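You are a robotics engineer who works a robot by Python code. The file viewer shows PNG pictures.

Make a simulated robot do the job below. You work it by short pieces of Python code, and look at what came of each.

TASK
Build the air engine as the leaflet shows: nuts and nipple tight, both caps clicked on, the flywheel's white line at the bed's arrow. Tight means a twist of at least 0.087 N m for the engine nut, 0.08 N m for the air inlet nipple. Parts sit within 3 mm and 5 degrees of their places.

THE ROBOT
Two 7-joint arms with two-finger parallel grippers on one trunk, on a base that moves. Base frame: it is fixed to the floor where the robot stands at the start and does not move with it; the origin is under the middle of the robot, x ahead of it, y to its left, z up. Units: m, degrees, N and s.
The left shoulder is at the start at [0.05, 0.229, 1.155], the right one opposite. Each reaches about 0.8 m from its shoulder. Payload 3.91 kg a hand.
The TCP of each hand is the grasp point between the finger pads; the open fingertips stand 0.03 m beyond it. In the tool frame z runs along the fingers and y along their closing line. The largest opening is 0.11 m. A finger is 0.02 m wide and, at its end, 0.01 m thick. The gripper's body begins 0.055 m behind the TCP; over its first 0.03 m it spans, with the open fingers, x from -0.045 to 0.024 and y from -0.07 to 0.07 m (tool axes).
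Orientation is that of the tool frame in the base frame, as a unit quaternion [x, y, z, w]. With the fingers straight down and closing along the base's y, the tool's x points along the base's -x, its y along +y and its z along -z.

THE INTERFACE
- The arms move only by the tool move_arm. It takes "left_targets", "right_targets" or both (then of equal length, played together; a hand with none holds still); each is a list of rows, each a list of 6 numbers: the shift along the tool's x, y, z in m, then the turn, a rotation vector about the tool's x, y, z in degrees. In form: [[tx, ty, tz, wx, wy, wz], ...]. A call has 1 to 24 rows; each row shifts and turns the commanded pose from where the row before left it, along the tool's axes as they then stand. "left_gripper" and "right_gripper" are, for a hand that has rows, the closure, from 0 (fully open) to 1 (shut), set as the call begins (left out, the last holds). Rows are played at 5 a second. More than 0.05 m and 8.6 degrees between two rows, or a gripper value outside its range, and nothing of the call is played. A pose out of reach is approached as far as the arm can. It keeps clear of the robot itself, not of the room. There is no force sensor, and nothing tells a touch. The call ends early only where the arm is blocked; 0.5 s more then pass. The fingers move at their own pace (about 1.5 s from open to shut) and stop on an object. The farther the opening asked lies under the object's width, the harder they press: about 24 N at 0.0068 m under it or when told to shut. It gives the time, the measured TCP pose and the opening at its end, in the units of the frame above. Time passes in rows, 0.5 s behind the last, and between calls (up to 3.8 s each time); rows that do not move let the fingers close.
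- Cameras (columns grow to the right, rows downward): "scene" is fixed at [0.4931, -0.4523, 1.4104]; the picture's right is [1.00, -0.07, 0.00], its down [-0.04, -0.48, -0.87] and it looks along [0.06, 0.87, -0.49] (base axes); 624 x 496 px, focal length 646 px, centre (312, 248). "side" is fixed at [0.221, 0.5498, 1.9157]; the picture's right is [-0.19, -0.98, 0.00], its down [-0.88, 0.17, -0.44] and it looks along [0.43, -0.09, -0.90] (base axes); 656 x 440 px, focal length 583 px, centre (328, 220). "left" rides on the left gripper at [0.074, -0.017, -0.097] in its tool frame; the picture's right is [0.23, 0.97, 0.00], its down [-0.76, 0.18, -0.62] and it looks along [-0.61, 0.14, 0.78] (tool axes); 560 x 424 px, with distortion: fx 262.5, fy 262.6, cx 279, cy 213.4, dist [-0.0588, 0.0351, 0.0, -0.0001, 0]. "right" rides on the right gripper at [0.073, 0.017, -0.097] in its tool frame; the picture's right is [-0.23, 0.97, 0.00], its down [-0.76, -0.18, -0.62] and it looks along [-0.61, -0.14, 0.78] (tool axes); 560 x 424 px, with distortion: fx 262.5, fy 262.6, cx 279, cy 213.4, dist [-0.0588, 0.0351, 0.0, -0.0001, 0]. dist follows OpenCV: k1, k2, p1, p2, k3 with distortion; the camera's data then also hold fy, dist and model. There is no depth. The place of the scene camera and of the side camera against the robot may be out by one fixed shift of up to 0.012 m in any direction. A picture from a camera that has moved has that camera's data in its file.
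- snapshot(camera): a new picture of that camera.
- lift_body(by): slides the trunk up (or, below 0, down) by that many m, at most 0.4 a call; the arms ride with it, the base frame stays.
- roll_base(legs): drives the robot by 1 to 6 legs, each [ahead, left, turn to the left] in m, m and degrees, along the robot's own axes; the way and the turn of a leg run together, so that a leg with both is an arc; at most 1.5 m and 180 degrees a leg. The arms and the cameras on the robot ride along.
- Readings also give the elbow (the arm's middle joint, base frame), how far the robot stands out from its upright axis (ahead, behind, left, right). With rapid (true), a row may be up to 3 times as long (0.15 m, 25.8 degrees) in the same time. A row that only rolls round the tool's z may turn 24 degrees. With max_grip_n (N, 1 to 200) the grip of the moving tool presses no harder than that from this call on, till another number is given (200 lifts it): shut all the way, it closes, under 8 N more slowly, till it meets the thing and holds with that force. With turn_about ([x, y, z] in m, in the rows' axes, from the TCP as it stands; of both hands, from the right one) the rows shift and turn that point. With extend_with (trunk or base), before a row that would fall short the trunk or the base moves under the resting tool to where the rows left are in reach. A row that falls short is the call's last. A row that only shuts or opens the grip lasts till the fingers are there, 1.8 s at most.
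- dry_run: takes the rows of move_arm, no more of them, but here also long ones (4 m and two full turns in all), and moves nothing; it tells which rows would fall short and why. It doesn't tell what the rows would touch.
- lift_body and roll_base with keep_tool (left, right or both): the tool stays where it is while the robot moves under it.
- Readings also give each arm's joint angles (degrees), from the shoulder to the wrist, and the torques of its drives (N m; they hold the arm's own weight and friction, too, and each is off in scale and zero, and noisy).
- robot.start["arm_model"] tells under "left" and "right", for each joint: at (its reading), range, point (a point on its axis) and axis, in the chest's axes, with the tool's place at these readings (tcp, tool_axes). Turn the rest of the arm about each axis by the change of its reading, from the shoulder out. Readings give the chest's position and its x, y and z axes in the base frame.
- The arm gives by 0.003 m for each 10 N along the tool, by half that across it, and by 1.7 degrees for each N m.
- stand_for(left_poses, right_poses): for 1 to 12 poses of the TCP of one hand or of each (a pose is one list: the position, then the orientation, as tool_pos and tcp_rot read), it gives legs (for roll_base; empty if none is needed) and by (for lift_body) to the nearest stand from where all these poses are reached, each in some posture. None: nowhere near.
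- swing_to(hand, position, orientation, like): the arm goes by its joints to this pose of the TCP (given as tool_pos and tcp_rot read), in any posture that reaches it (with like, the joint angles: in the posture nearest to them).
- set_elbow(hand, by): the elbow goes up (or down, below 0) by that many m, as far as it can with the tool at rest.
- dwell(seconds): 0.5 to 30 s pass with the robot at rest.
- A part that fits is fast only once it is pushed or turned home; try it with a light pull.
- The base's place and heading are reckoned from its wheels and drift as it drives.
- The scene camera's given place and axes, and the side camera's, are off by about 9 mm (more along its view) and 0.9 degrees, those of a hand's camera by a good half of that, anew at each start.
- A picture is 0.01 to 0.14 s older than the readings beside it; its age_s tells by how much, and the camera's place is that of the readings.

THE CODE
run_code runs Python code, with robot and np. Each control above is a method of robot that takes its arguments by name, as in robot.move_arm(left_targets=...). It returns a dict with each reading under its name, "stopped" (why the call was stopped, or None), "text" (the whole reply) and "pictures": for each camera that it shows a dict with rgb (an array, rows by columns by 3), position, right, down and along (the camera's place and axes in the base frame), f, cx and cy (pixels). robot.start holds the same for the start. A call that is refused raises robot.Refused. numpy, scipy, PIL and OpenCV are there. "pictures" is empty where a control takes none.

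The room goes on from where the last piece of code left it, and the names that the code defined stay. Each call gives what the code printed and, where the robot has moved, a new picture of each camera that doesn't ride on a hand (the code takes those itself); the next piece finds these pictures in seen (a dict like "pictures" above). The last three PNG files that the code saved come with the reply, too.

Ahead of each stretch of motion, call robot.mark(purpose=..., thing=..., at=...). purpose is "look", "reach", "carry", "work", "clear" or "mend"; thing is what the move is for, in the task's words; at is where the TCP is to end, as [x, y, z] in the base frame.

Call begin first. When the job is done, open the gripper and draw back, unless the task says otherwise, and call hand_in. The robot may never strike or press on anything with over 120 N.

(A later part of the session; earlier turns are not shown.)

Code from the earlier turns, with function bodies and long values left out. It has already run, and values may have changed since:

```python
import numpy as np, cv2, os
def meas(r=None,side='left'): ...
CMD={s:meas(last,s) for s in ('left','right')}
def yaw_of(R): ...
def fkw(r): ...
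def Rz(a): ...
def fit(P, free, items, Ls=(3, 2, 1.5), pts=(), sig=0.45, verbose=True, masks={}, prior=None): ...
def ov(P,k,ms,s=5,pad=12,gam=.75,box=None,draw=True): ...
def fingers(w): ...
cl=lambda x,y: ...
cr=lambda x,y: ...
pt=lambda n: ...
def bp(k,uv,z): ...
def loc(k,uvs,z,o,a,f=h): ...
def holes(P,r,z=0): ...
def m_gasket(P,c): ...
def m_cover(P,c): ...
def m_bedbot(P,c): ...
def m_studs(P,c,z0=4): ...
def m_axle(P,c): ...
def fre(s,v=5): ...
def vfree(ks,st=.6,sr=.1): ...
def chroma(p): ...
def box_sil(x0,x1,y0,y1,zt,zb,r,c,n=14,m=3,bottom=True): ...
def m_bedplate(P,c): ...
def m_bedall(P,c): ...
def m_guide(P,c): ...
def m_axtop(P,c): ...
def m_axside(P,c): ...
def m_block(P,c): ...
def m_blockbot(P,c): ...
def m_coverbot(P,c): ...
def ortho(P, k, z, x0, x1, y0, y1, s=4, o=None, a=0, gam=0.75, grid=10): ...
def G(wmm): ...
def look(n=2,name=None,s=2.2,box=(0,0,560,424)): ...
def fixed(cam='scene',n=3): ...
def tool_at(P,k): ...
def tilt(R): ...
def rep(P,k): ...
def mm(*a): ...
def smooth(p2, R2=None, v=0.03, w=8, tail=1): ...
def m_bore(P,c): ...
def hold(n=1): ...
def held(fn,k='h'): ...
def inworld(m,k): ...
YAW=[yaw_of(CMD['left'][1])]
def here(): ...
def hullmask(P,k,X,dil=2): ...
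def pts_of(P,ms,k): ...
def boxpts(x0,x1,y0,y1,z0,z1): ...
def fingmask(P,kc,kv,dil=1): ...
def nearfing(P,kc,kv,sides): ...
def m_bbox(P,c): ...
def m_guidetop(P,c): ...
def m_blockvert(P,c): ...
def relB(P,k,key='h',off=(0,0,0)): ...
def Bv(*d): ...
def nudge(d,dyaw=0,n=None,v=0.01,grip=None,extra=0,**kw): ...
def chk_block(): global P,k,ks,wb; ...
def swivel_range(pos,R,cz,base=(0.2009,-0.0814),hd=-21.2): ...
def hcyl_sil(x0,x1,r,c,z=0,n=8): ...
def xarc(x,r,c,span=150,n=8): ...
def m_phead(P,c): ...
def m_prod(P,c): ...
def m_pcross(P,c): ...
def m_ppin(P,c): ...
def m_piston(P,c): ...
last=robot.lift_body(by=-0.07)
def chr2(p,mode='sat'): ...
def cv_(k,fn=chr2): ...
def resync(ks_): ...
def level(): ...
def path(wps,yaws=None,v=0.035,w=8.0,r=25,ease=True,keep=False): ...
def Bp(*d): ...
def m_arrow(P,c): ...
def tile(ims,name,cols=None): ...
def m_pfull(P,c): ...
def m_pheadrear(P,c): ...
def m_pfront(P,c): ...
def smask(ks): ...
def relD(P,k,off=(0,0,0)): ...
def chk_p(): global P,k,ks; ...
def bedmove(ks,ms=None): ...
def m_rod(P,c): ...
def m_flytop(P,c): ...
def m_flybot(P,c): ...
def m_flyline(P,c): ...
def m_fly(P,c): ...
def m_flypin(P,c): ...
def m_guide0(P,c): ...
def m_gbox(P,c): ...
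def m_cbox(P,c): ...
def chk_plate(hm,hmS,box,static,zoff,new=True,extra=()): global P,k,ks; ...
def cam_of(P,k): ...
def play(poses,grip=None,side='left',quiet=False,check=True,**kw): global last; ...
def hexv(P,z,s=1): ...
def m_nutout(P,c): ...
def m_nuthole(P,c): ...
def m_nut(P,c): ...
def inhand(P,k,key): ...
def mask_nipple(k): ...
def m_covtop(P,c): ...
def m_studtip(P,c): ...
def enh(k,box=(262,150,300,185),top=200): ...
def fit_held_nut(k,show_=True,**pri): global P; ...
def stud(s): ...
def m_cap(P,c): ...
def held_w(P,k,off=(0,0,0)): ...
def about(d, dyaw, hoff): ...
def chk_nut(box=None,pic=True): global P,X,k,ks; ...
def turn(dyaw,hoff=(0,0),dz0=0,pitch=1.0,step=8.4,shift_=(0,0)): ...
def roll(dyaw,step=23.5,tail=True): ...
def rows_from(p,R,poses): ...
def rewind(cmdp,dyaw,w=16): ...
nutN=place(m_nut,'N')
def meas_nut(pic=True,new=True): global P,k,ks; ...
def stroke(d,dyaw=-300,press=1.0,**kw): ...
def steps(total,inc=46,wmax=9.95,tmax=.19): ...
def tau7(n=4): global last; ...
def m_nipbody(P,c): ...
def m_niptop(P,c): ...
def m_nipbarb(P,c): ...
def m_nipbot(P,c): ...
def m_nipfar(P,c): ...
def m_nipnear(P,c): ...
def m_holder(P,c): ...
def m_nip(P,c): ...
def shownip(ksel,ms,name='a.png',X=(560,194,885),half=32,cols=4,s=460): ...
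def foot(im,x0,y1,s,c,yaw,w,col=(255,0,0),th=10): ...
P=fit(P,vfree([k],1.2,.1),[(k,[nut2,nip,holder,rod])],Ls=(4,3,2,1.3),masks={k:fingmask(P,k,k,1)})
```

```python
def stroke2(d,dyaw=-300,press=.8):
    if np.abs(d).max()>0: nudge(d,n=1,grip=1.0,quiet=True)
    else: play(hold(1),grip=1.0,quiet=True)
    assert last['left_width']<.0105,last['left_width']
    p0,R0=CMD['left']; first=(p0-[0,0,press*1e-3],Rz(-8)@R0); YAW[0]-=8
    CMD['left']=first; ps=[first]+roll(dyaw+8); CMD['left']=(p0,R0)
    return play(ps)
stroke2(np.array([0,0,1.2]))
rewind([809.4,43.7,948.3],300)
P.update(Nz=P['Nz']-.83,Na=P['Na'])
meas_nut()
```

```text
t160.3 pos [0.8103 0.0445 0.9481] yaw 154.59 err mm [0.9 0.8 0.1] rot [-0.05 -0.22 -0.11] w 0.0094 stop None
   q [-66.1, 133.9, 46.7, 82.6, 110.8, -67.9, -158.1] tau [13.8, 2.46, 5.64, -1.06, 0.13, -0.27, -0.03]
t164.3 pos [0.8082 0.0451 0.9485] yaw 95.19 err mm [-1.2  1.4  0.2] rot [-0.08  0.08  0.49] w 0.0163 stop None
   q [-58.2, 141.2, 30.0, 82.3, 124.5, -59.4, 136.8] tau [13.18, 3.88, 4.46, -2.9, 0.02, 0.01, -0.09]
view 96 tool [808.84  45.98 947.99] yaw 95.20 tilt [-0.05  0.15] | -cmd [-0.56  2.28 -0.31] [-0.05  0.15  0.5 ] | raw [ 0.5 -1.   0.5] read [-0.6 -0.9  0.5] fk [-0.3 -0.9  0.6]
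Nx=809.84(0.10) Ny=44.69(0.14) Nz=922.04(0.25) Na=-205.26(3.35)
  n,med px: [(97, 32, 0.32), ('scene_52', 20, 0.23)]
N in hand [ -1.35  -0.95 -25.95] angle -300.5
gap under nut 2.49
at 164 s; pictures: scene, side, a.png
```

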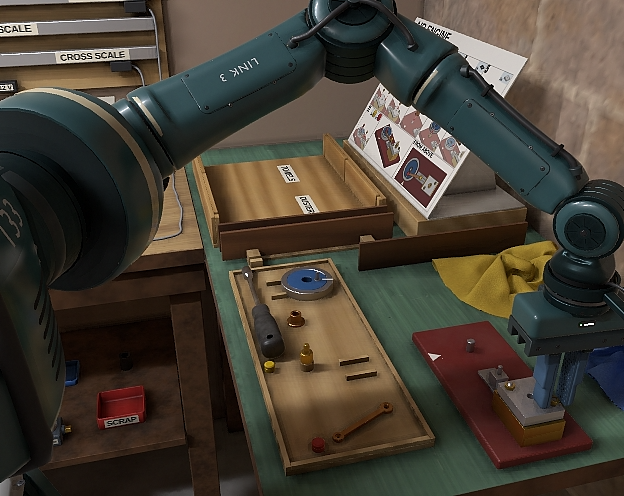

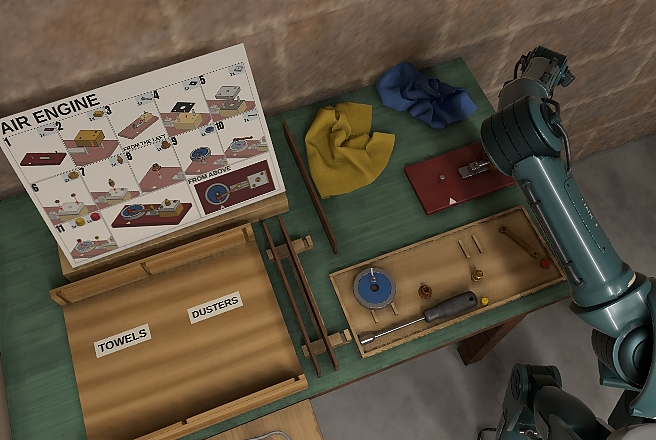

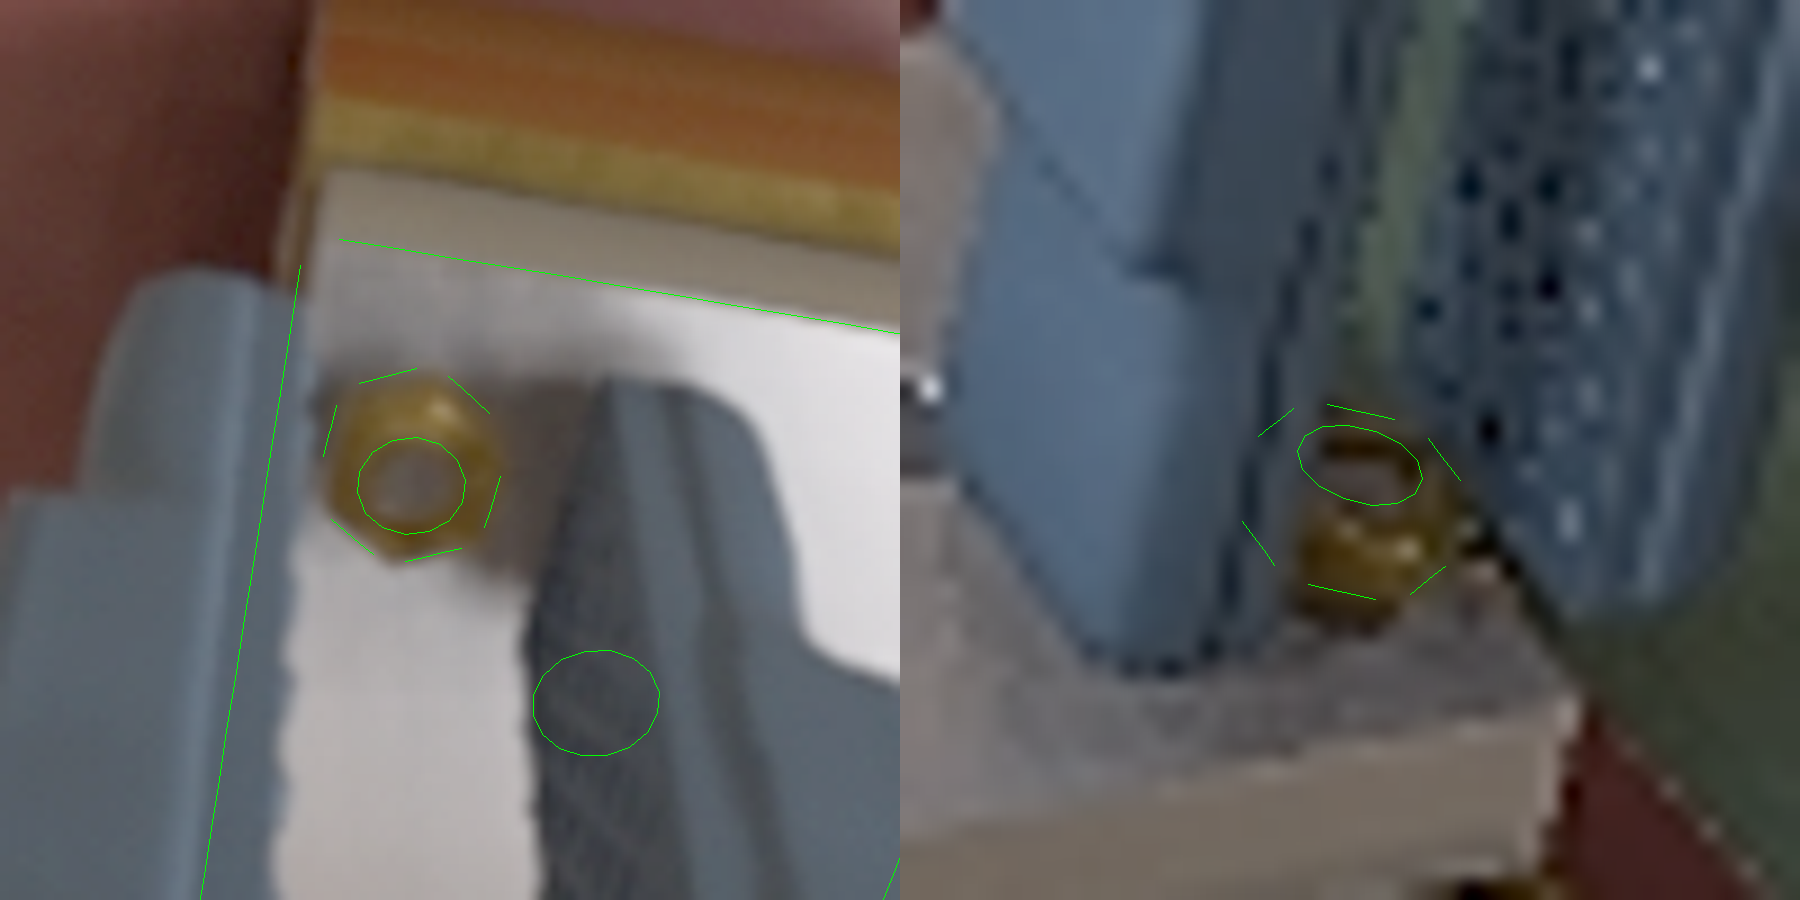

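```python
stroke2(np.array([.4,-.7,-.4]))
rewind([809.7,43.1,947.5],300)
P.update(Nz=P['Nz']-.83)
meas_nut()
```

```text
t168.1 pos [0.8088 0.0438 0.9489] yaw 154.46 err mm [-1.   0.8  1.8] rot [ 0.1   0.45 -0.24] w 0.0096 stop None
   q [-66.2, 134.4, 46.5, 81.7, 111.7, -68.5, -158.8] tau [13.52, 3.99, 6.2, -2.44, -0.01, 0.7, -0.05]
t171.9 pos [0.8083 0.0441 0.9468] yaw 95.35 err mm [-1.4  1.  -0.7] rot [-0.09  0.24  0.65] w 0.0161 stop None
   q [-57.3, 142.8, 27.9, 82.1, 126.9, -58.4, 136.0] tau [12.73, 3.79, 4.23, -2.89, -0.11, 0.14, -0.03]
view 98 tool [809.26  44.49 946.66] yaw 95.33 tilt [-0.02  0.31] | -cmd [-0.44  1.39 -0.84] [-0.02  0.31  0.63] | raw [1.  0.  0.7] read [-1.  -0.4  0.1] fk [ 0.2 -1.6  0.6]
Nx=809.99(0.11) Ny=44.81(0.16) Nz=920.59(0.30) Na=-209.81(3.61)
  n,med px: [(99, 31, 0.35), ('scene_53', 15, 0.52)]
N in hand [  0.24  -0.9  -26.06] angle -305.1
gap under nut 1.05
at 172 s; pictures: scene, side, a.png
```

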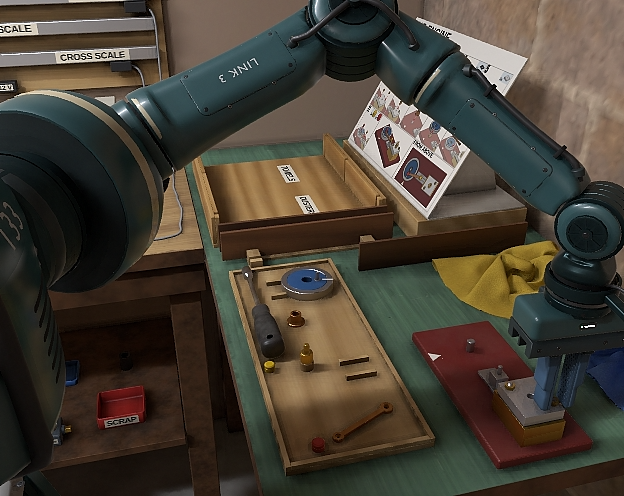

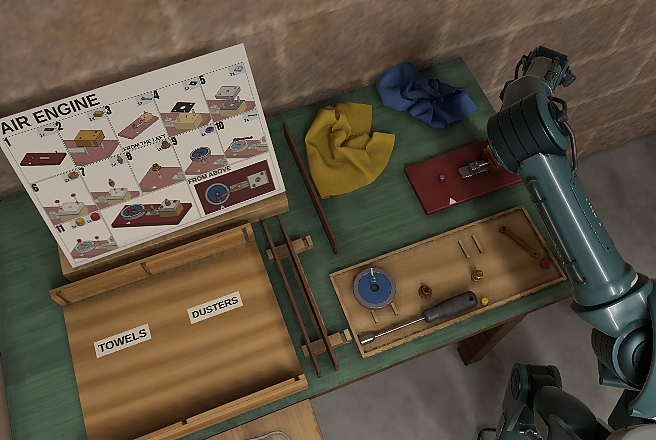

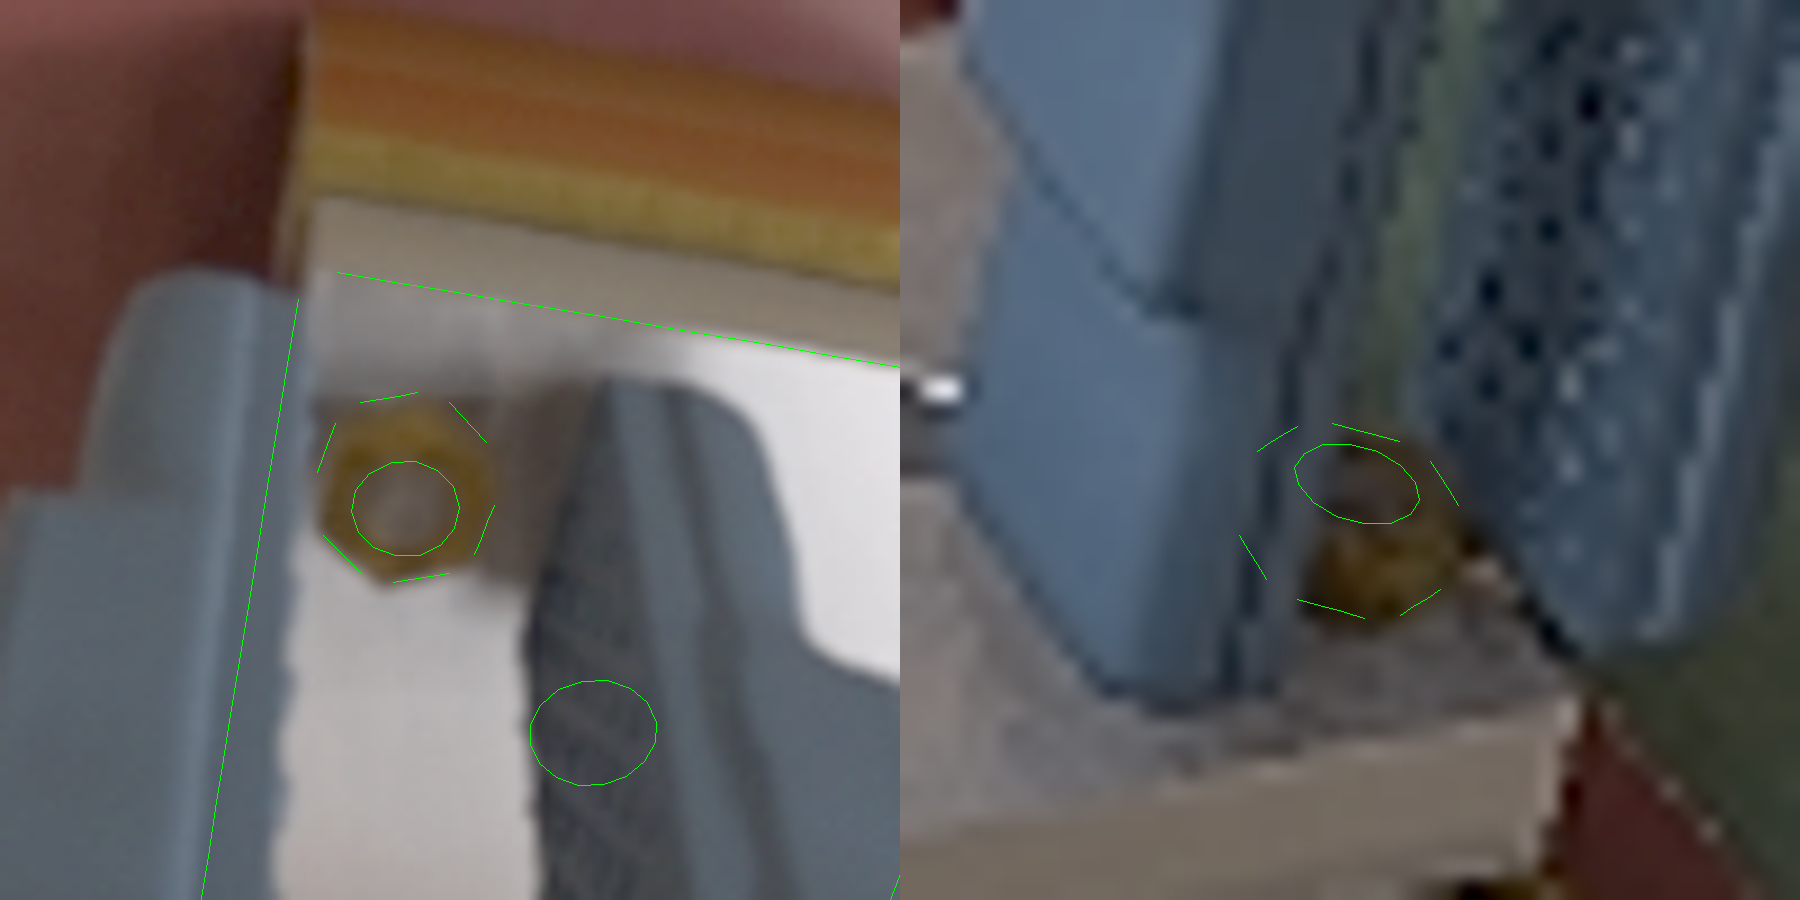

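```python
stroke2(np.array([.5,0,-.3]))
if last['left_width']<.00985 and last['left_joint torques'][6]>-.16:
    rewind([810.0,43.2,946.7],300)
    P.update(Nz=P['Cz']+5+.8)
meas_nut()
```

```text
t175.7 pos [0.8097 0.045  0.9462] yaw 154.71 err mm [-0.5  1.9 -0.2] rot [0.08 0.34 0.01] w 0.0094 stop None
   q [-65.4, 134.9, 44.7, 81.9, 112.7, -67.1, -159.0] tau [13.81, 3.42, 6.64, -1.84, 0.39, 0.5, -0.09]
t179.6 pos [0.811  0.0441 0.948 ] yaw 95.19 err mm [1.  0.9 1.3] rot [0.14 0.49 0.49] w 0.0161 stop None
   q [-58.5, 141.9, 29.7, 81.6, 125.2, -59.3, 136.5] tau [13.29, 3.88, 4.05, -2.52, -0.07, 0.03, 0.01]
view 100 tool [810.63  44.25 946.38] yaw 95.22 tilt [0.15 0.46] | -cmd [ 0.63  1.05 -0.32] [0.15 0.46 0.52] | raw [ 0.6 -1.4 -0.8] read [ 0.4 -0.2  1.6] fk [-0.4  0.7  1.8]
Nx=810.16(0.09) Ny=44.86(0.15) Nz=919.91(0.30) Na=-206.97(3.45)
  n,med px: [(101, 35, 0.25), ('scene_54', 15, 0.4)]
N in hand [  0.56   0.21 -26.47] angle -302.2
gap under nut 0.36
at 180 s; pictures: scene, side, a.png
```

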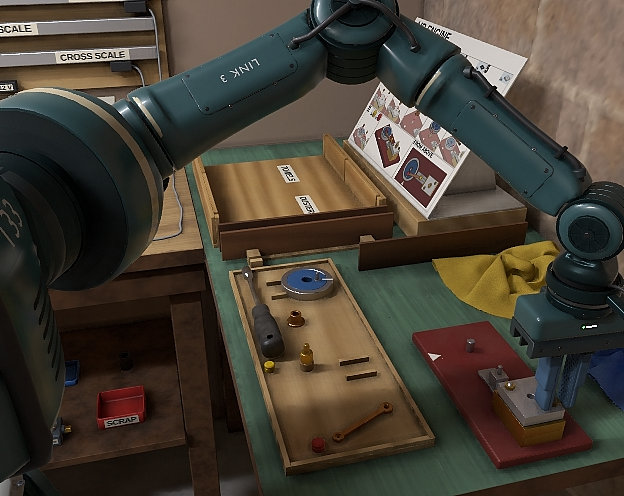

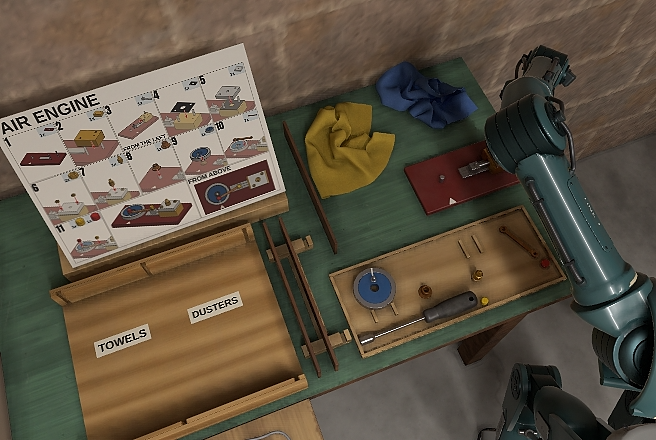

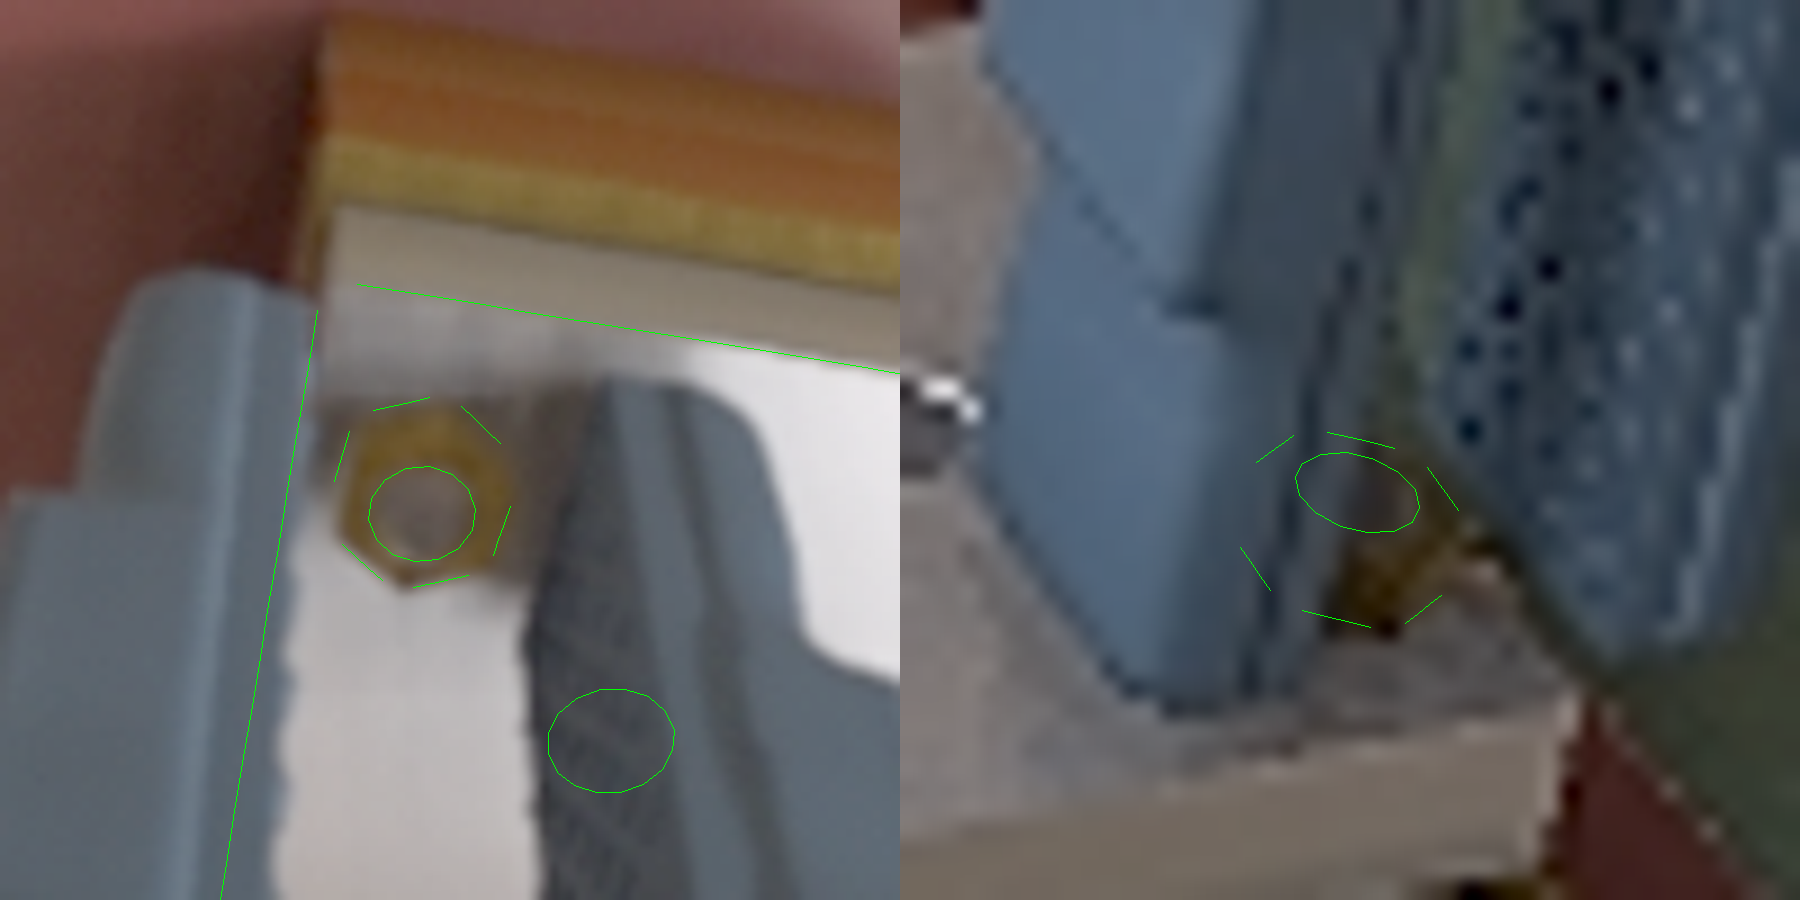

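```python
stroke2(np.zeros(3),-190,press=.5)
if last['left_width']<.00985 and last['left_joint torques'][6]>-.19:
    print(steps(110,37,wmax=9.85))
meas_nut()
```

```text
t182.3 pos [0.8109 0.0441 0.947 ] yaw -95.11 err mm [0.9 0.9 0.8] rot [0.25 0.07 0.19] w 0.0094 stop None
   q [-65.8, 134.7, 45.4, 82.0, 111.9, -67.5, -48.3] tau [13.02, 4.42, 5.91, -1.88, 0.15, 0.41, -0.07]
  yaw -132 lag 0.10 w 9.4 tau7 -0.02 z 946.9
  yaw -169 lag 0.32 w 9.4 tau7 -0.08 z 946.7
  yaw -205 lag 0.12 w 9.4 tau7 -0.04 z 946.6
False
view 102 tool [811.08  44.46 946.3 ] yaw 154.80 tilt [0.31 0.11] | -cmd [1.08 1.26 0.1 ] [0.31 0.11 0.1 ] | raw [-0.7 -0.3 -2.1] read [ 0.1 -0.5  0.3] fk [-0.6 -0.1 -0.1]
Nx=810.20(0.19) Ny=44.79(0.17) Nz=918.86(0.40) Na=-203.70(6.16)
  n,med px: [(103, 11, 0.3)]
N in hand [  0.83   0.19 -27.45] angle -358.5
gap under nut -0.69
at 185 s; pictures: scene, side, a.png
```

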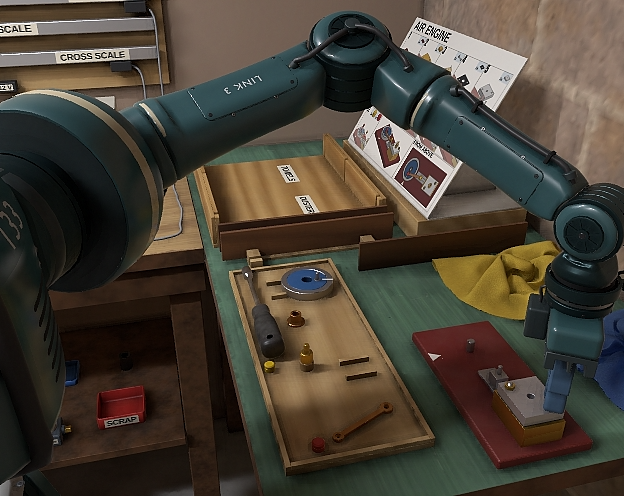

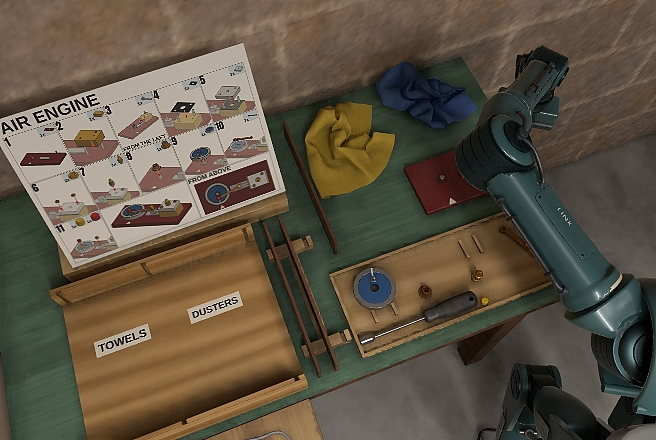

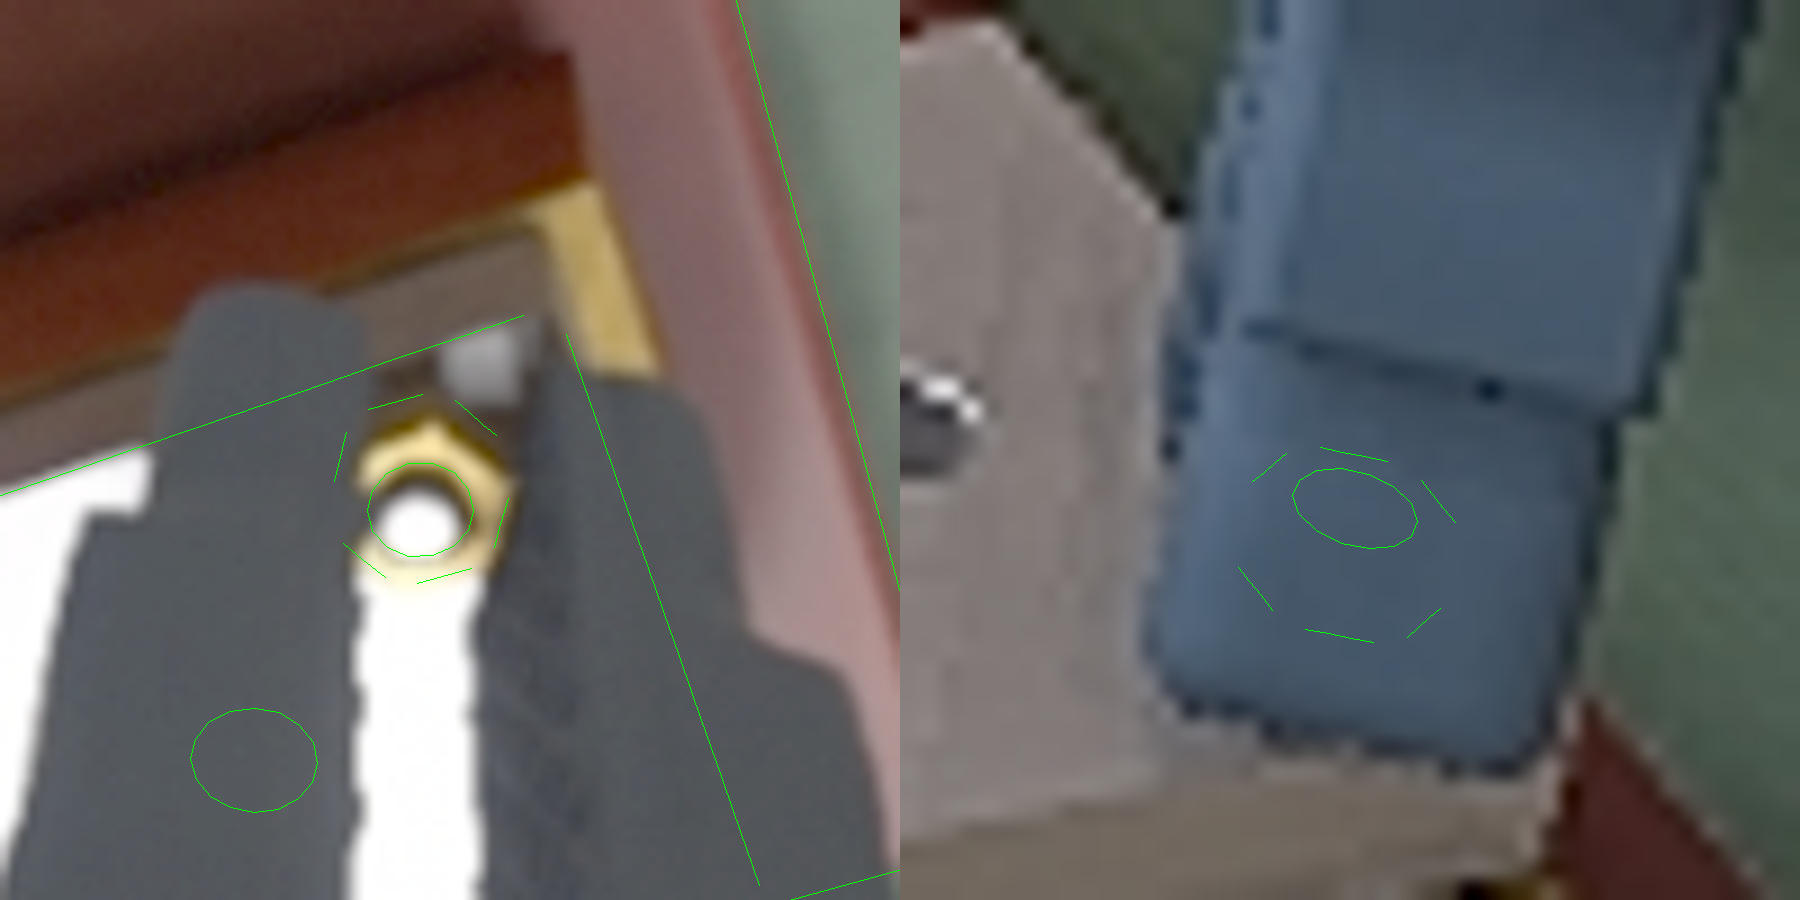

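```python
rewind([809.7,43.5,946.3],180)
P.update(Nz=P['Cz']+5.1,Nx=810.05,Ny=44.6)
meas_nut()
```

```text
t189.2 pos [0.8089 0.0434 0.9461] yaw -24.96 err mm [-0.8 -0.1 -0.2] rot [ 0.11 -0.03  0.34] w 0.0164 stop None
   q [-58.1, 142.0, 29.2, 82.5, 124.9, -58.6, 16.9] tau [12.81, 3.77, 4.25, -2.6, -0.06, 0.05, 0.04]
view 104 tool [809.6   44.09 944.52] yaw -24.87 tilt [0.06 0.09] | -cmd [-0.1   0.59 -1.78] [0.06 0.09 0.43] | raw [-0.2 -1.3 -0.4] read [-0.7 -0.7  1.6] fk [-0.2 -1.5  1.9]
Nx=810.06(0.19) Ny=44.40(0.09) Nz=919.86(0.38) Na=-201.36(2.80)
  n,med px: [(105, 34, 0.3)]
N in hand [  0.33   0.46 -24.65] angle -176.5
gap under nut 0.32
at 189 s; pictures: scene, side, a.png
```

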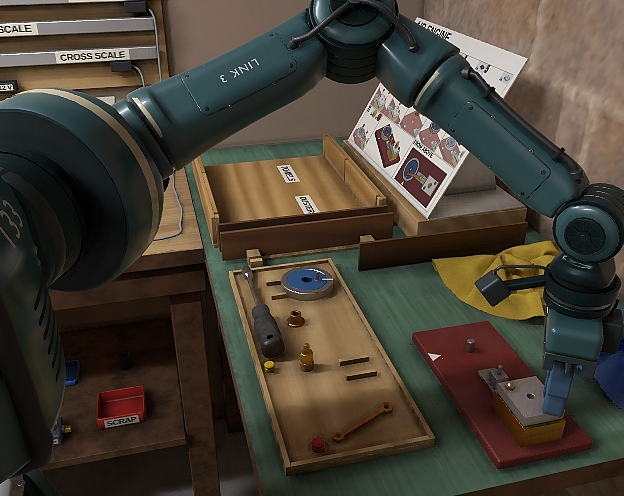

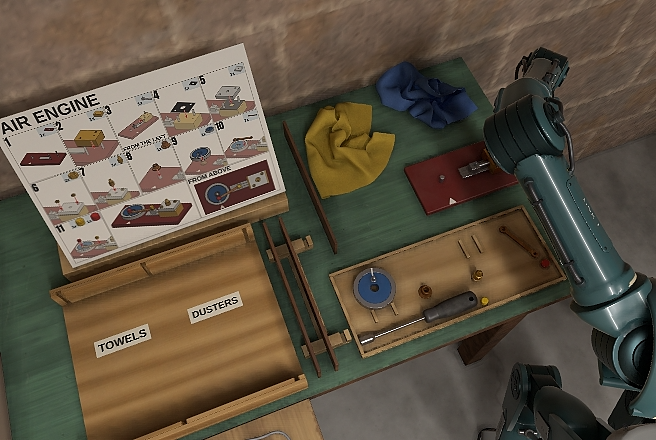

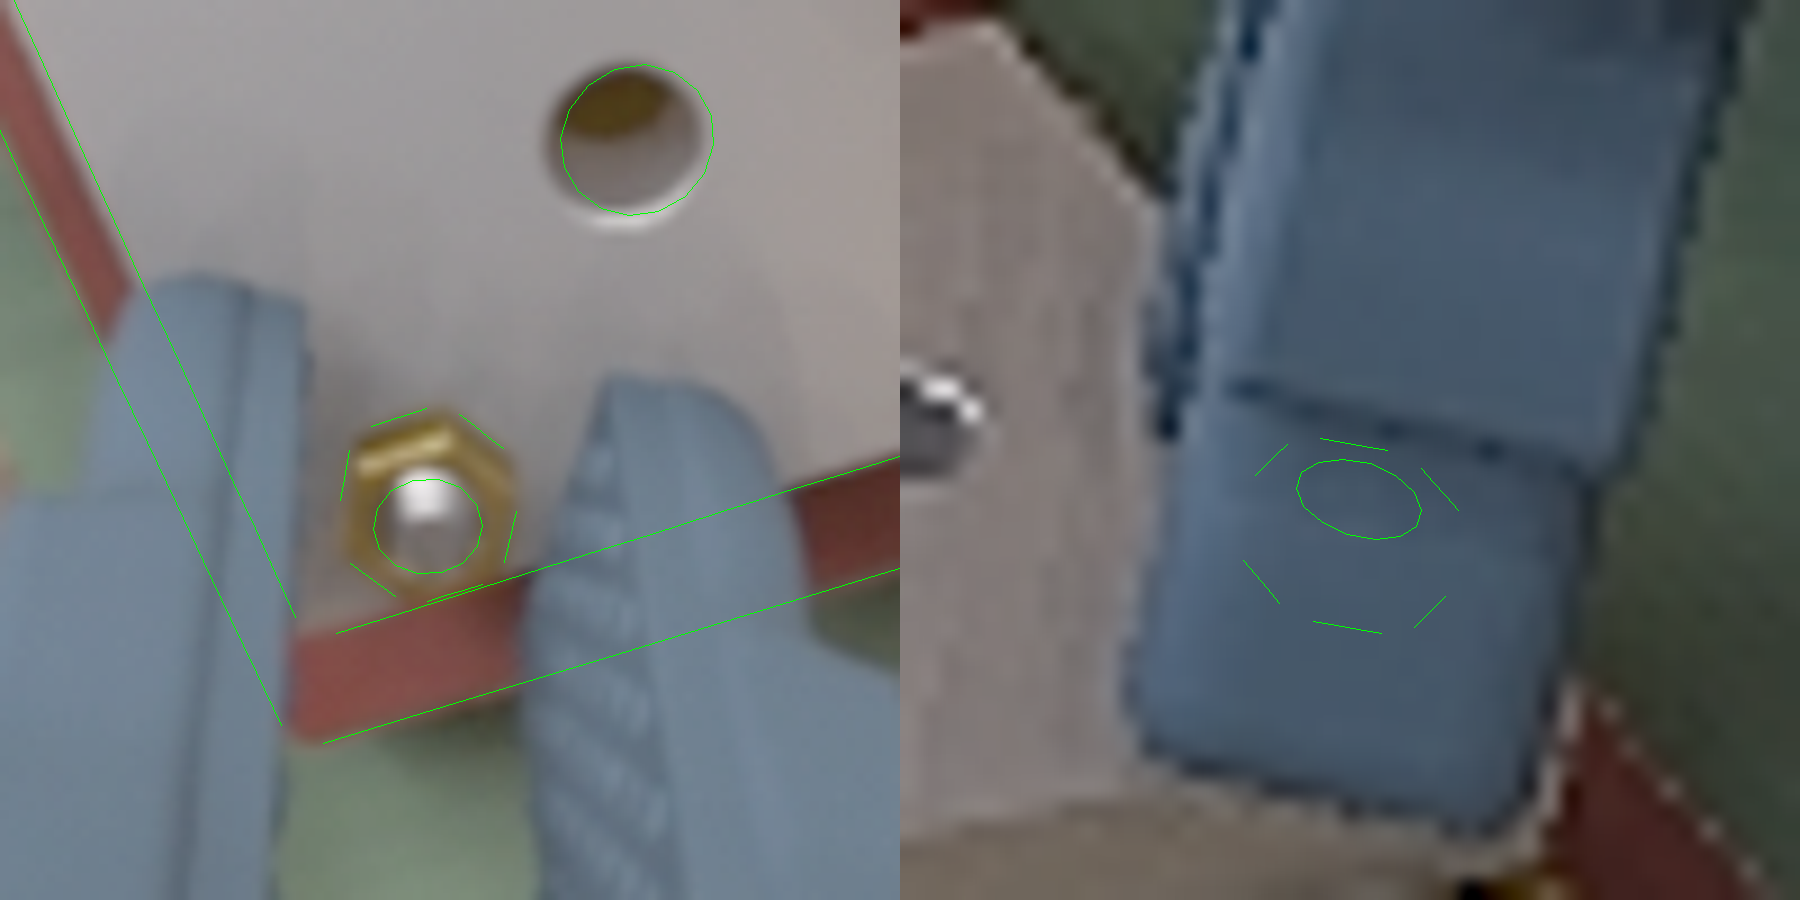

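```python
nudge([.2,.2,1.2],n=1,quiet=True)
play(hold(1),grip=1.0)
print(steps(160,22,wmax=9.75,tmax=.17))
meas_nut()
```

```text
t190.2 pos [0.8094 0.0447 0.9458] yaw -24.82 err mm [-0.5  1.  -1.7] rot [ 0.22 -0.05  0.48] w 0.0093 stop None
   q [-58.2, 142.0, 29.3, 82.1, 124.9, -58.8, 16.9] tau [13.39, 4.42, 4.57, -2.12, 0.21, 0.16, -0.07]
  yaw -47 lag 0.17 w 10.4 tau7 -0.01 z 945.9
  resistance
True
view 106 tool [810.75  44.86 946.96] yaw -47.02 tilt [0.03 0.17] | -cmd [ 0.85  1.16 -0.54] [0.03 0.17 0.28] | raw [-0.1 -1.8 -0.7] read [-1.1 -0.7 -1.1] fk [ 0.4 -2.4  0.8]
Nx=810.17(0.18) Ny=44.70(0.14) Nz=919.54(0.43) Na=-202.72(4.54)
  n,med px: [(107, 16, 0.35)]
N in hand [ -0.21  -0.48 -27.42] angle -155.7
gap under nut -0.01
at 191 s; pictures: scene, side, a.png
```

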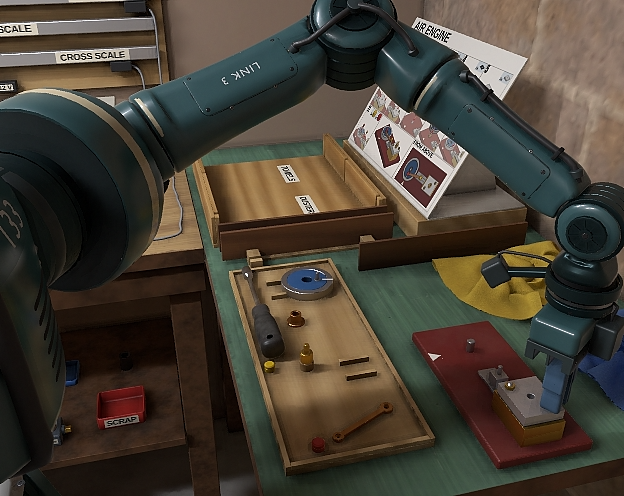

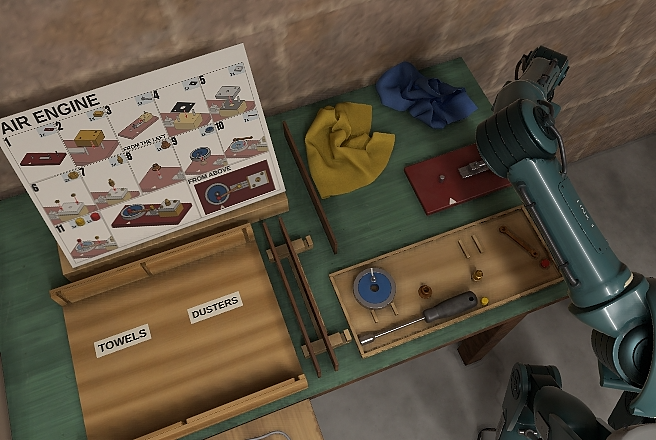

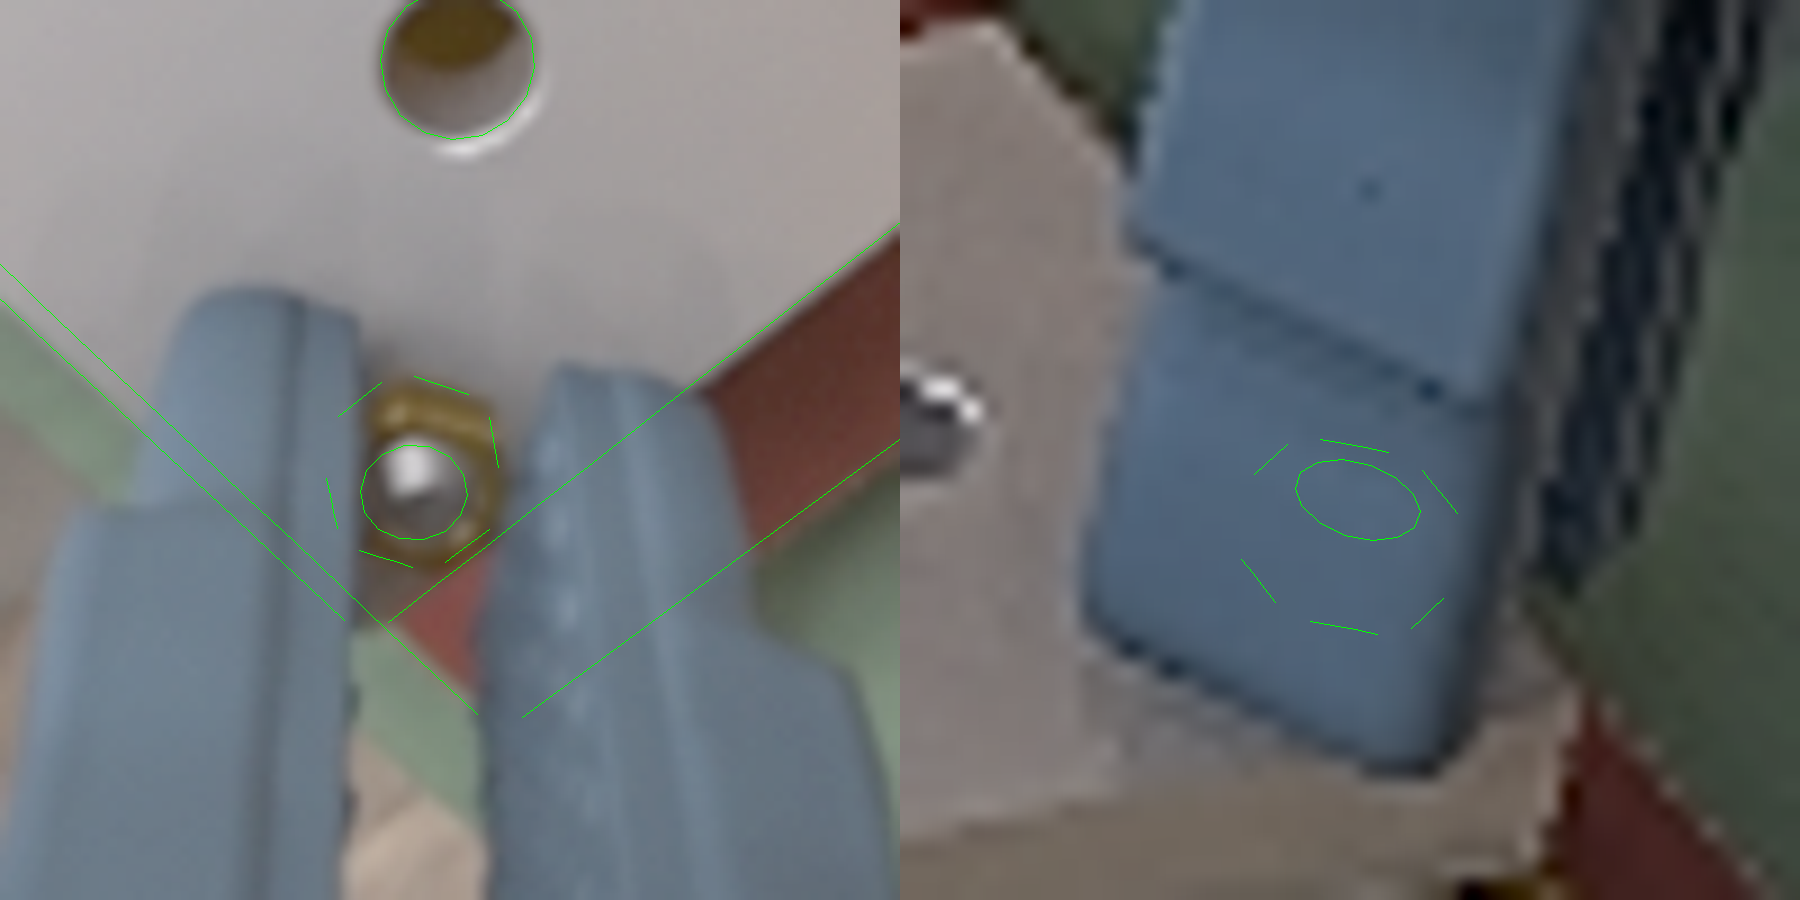

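```python
r=robot.snapshot(camera='left'); print([x for x in r.keys()]); print(r['text'][:600])
r=robot.dry_run(left_targets=[[0,0,0,0,0,0]]); print([x for x in r.keys()])
ka=[104,106]
tile([ov(P,kk,[nutN],s=14,box=(255,135,310,190),gam=.6,draw=False) for kk in ka],'a.png')
```

```text
['stopped', 'text', 'taken', 'pictures']
taken
['stopped', 'text', 'every row is in reach', 'pictures']
at 191 s; pictures: scene, side, a.png
```

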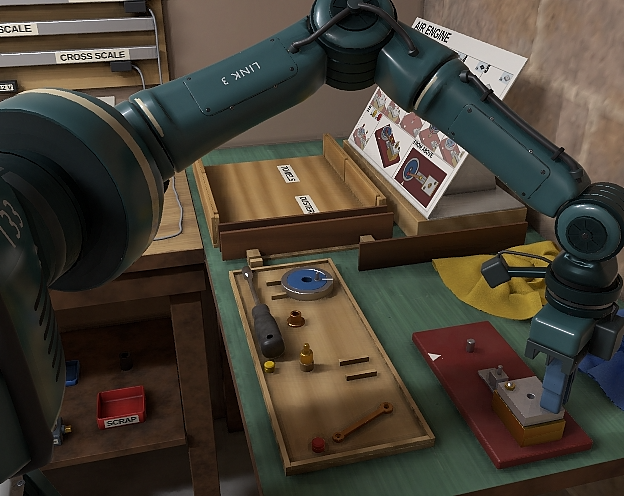

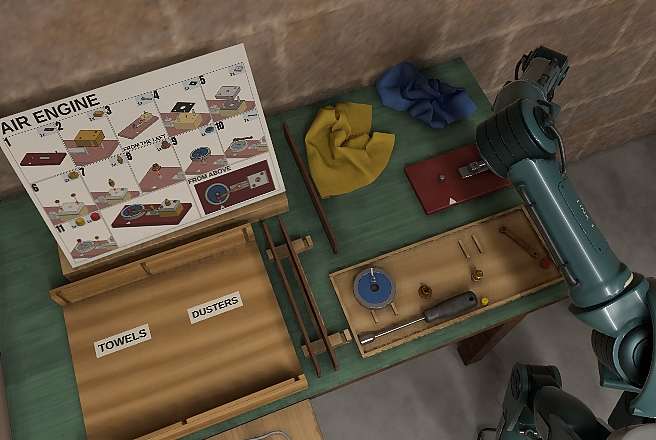

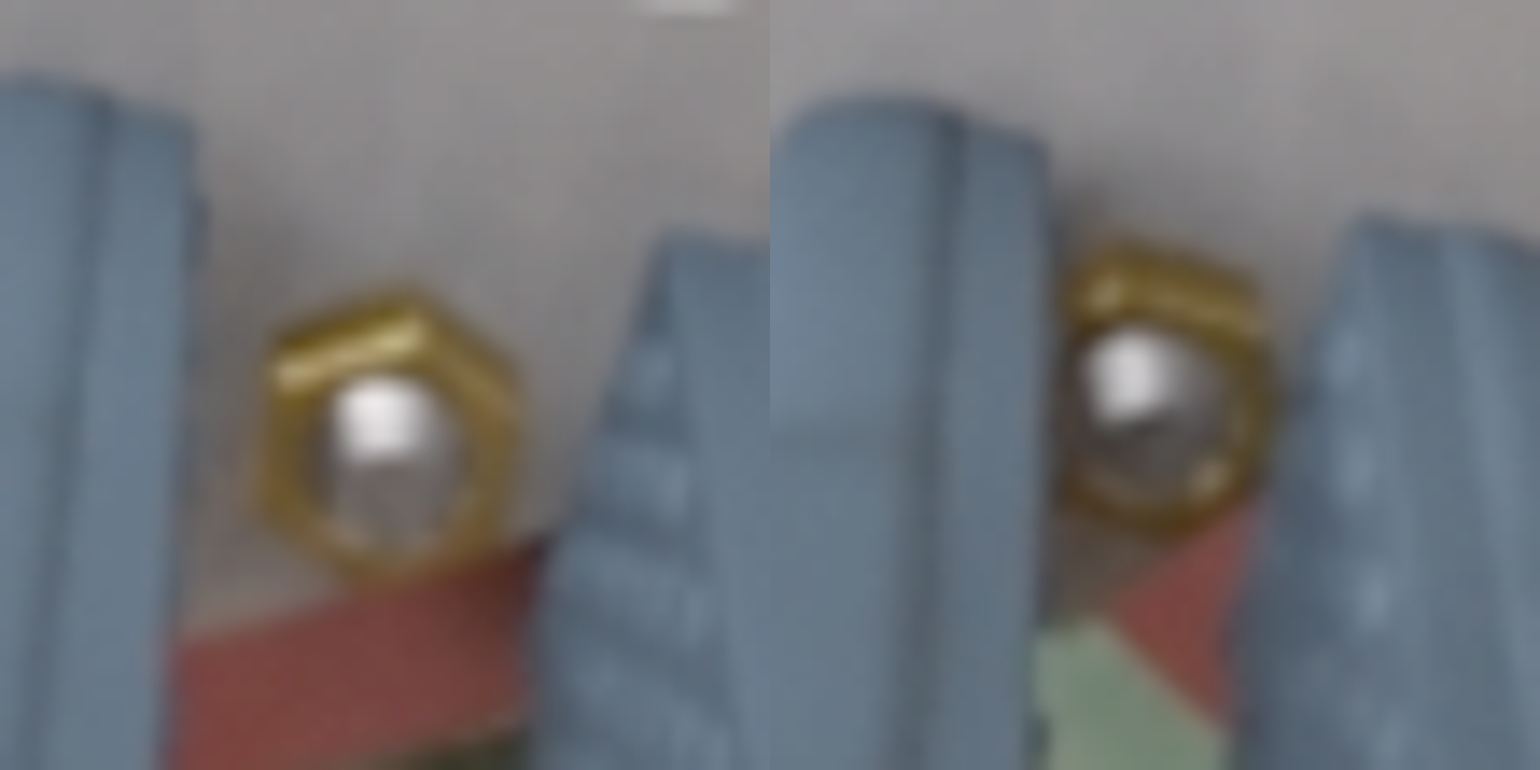

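```python
play(hold(1),grip=G(14.5),quiet=True)
nudge([-.2,-.2,-1.0],dyaw=-81.0-YAW[0],quiet=True)
play(hold(1),grip=1.0)
for i in range(3):
    r=play(roll(-4),quiet=True); t0=r['left_joint torques'][6]
    r2=robot.dwell(seconds=.5); last=r2
    print('yaw',YAW[0],'lag %.2f'%((yaw_of(meas()[1])-YAW[0]+180)%360-180),'w',r['left_width'],r2['left_width'],'tau7',t0,r2['left_joint torques'][6])
    if r2['left_width']>.00975: break
meas_nut()
```

```text
t193.5 pos [0.8102 0.0443 0.9458] yaw -81.08 err mm [ 0.5  0.8 -0.7] rot [ 0.    0.   -0.08] w 0.0091 stop None
   q [-62.0, 137.5, 37.9, 82.2, 117.4, -63.2, -36.1] tau [13.38, 3.23, 4.55, -2.18, -0.02, -0.01, 0.05]
yaw -85.0 lag 0.51 w 0.0091 0.0091 tau7 -0.23 -0.13
yaw -89.0 lag 0.62 w 0.0096 0.0095 tau7 -0.2 -0.12
yaw -93.0 lag 0.24 w 0.0098 0.0098 tau7 -0.2 -0.11
view 108 tool [810.27  44.86 945.88] yaw -92.73 tilt [ 0.27 -0.14] | -cmd [ 0.57  1.36 -0.62] [ 0.27 -0.14  0.27] | raw [-1.1 -1.  -1.1] read [-0.6 -1.4 -0.9] fk [ 0.3 -2.1  0.4]
Nx=810.23(0.14) Ny=44.79(0.11) Nz=918.56(0.21) Na=-201.17(4.21)
  n,med px: [(109, 12, 0.31), ('scene_58', 11, 0.11)]
N in hand [  0.21  -0.09 -27.32] angle -108.4
gap under nut -0.99
at 197 s; pictures: scene, side, a.png
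```

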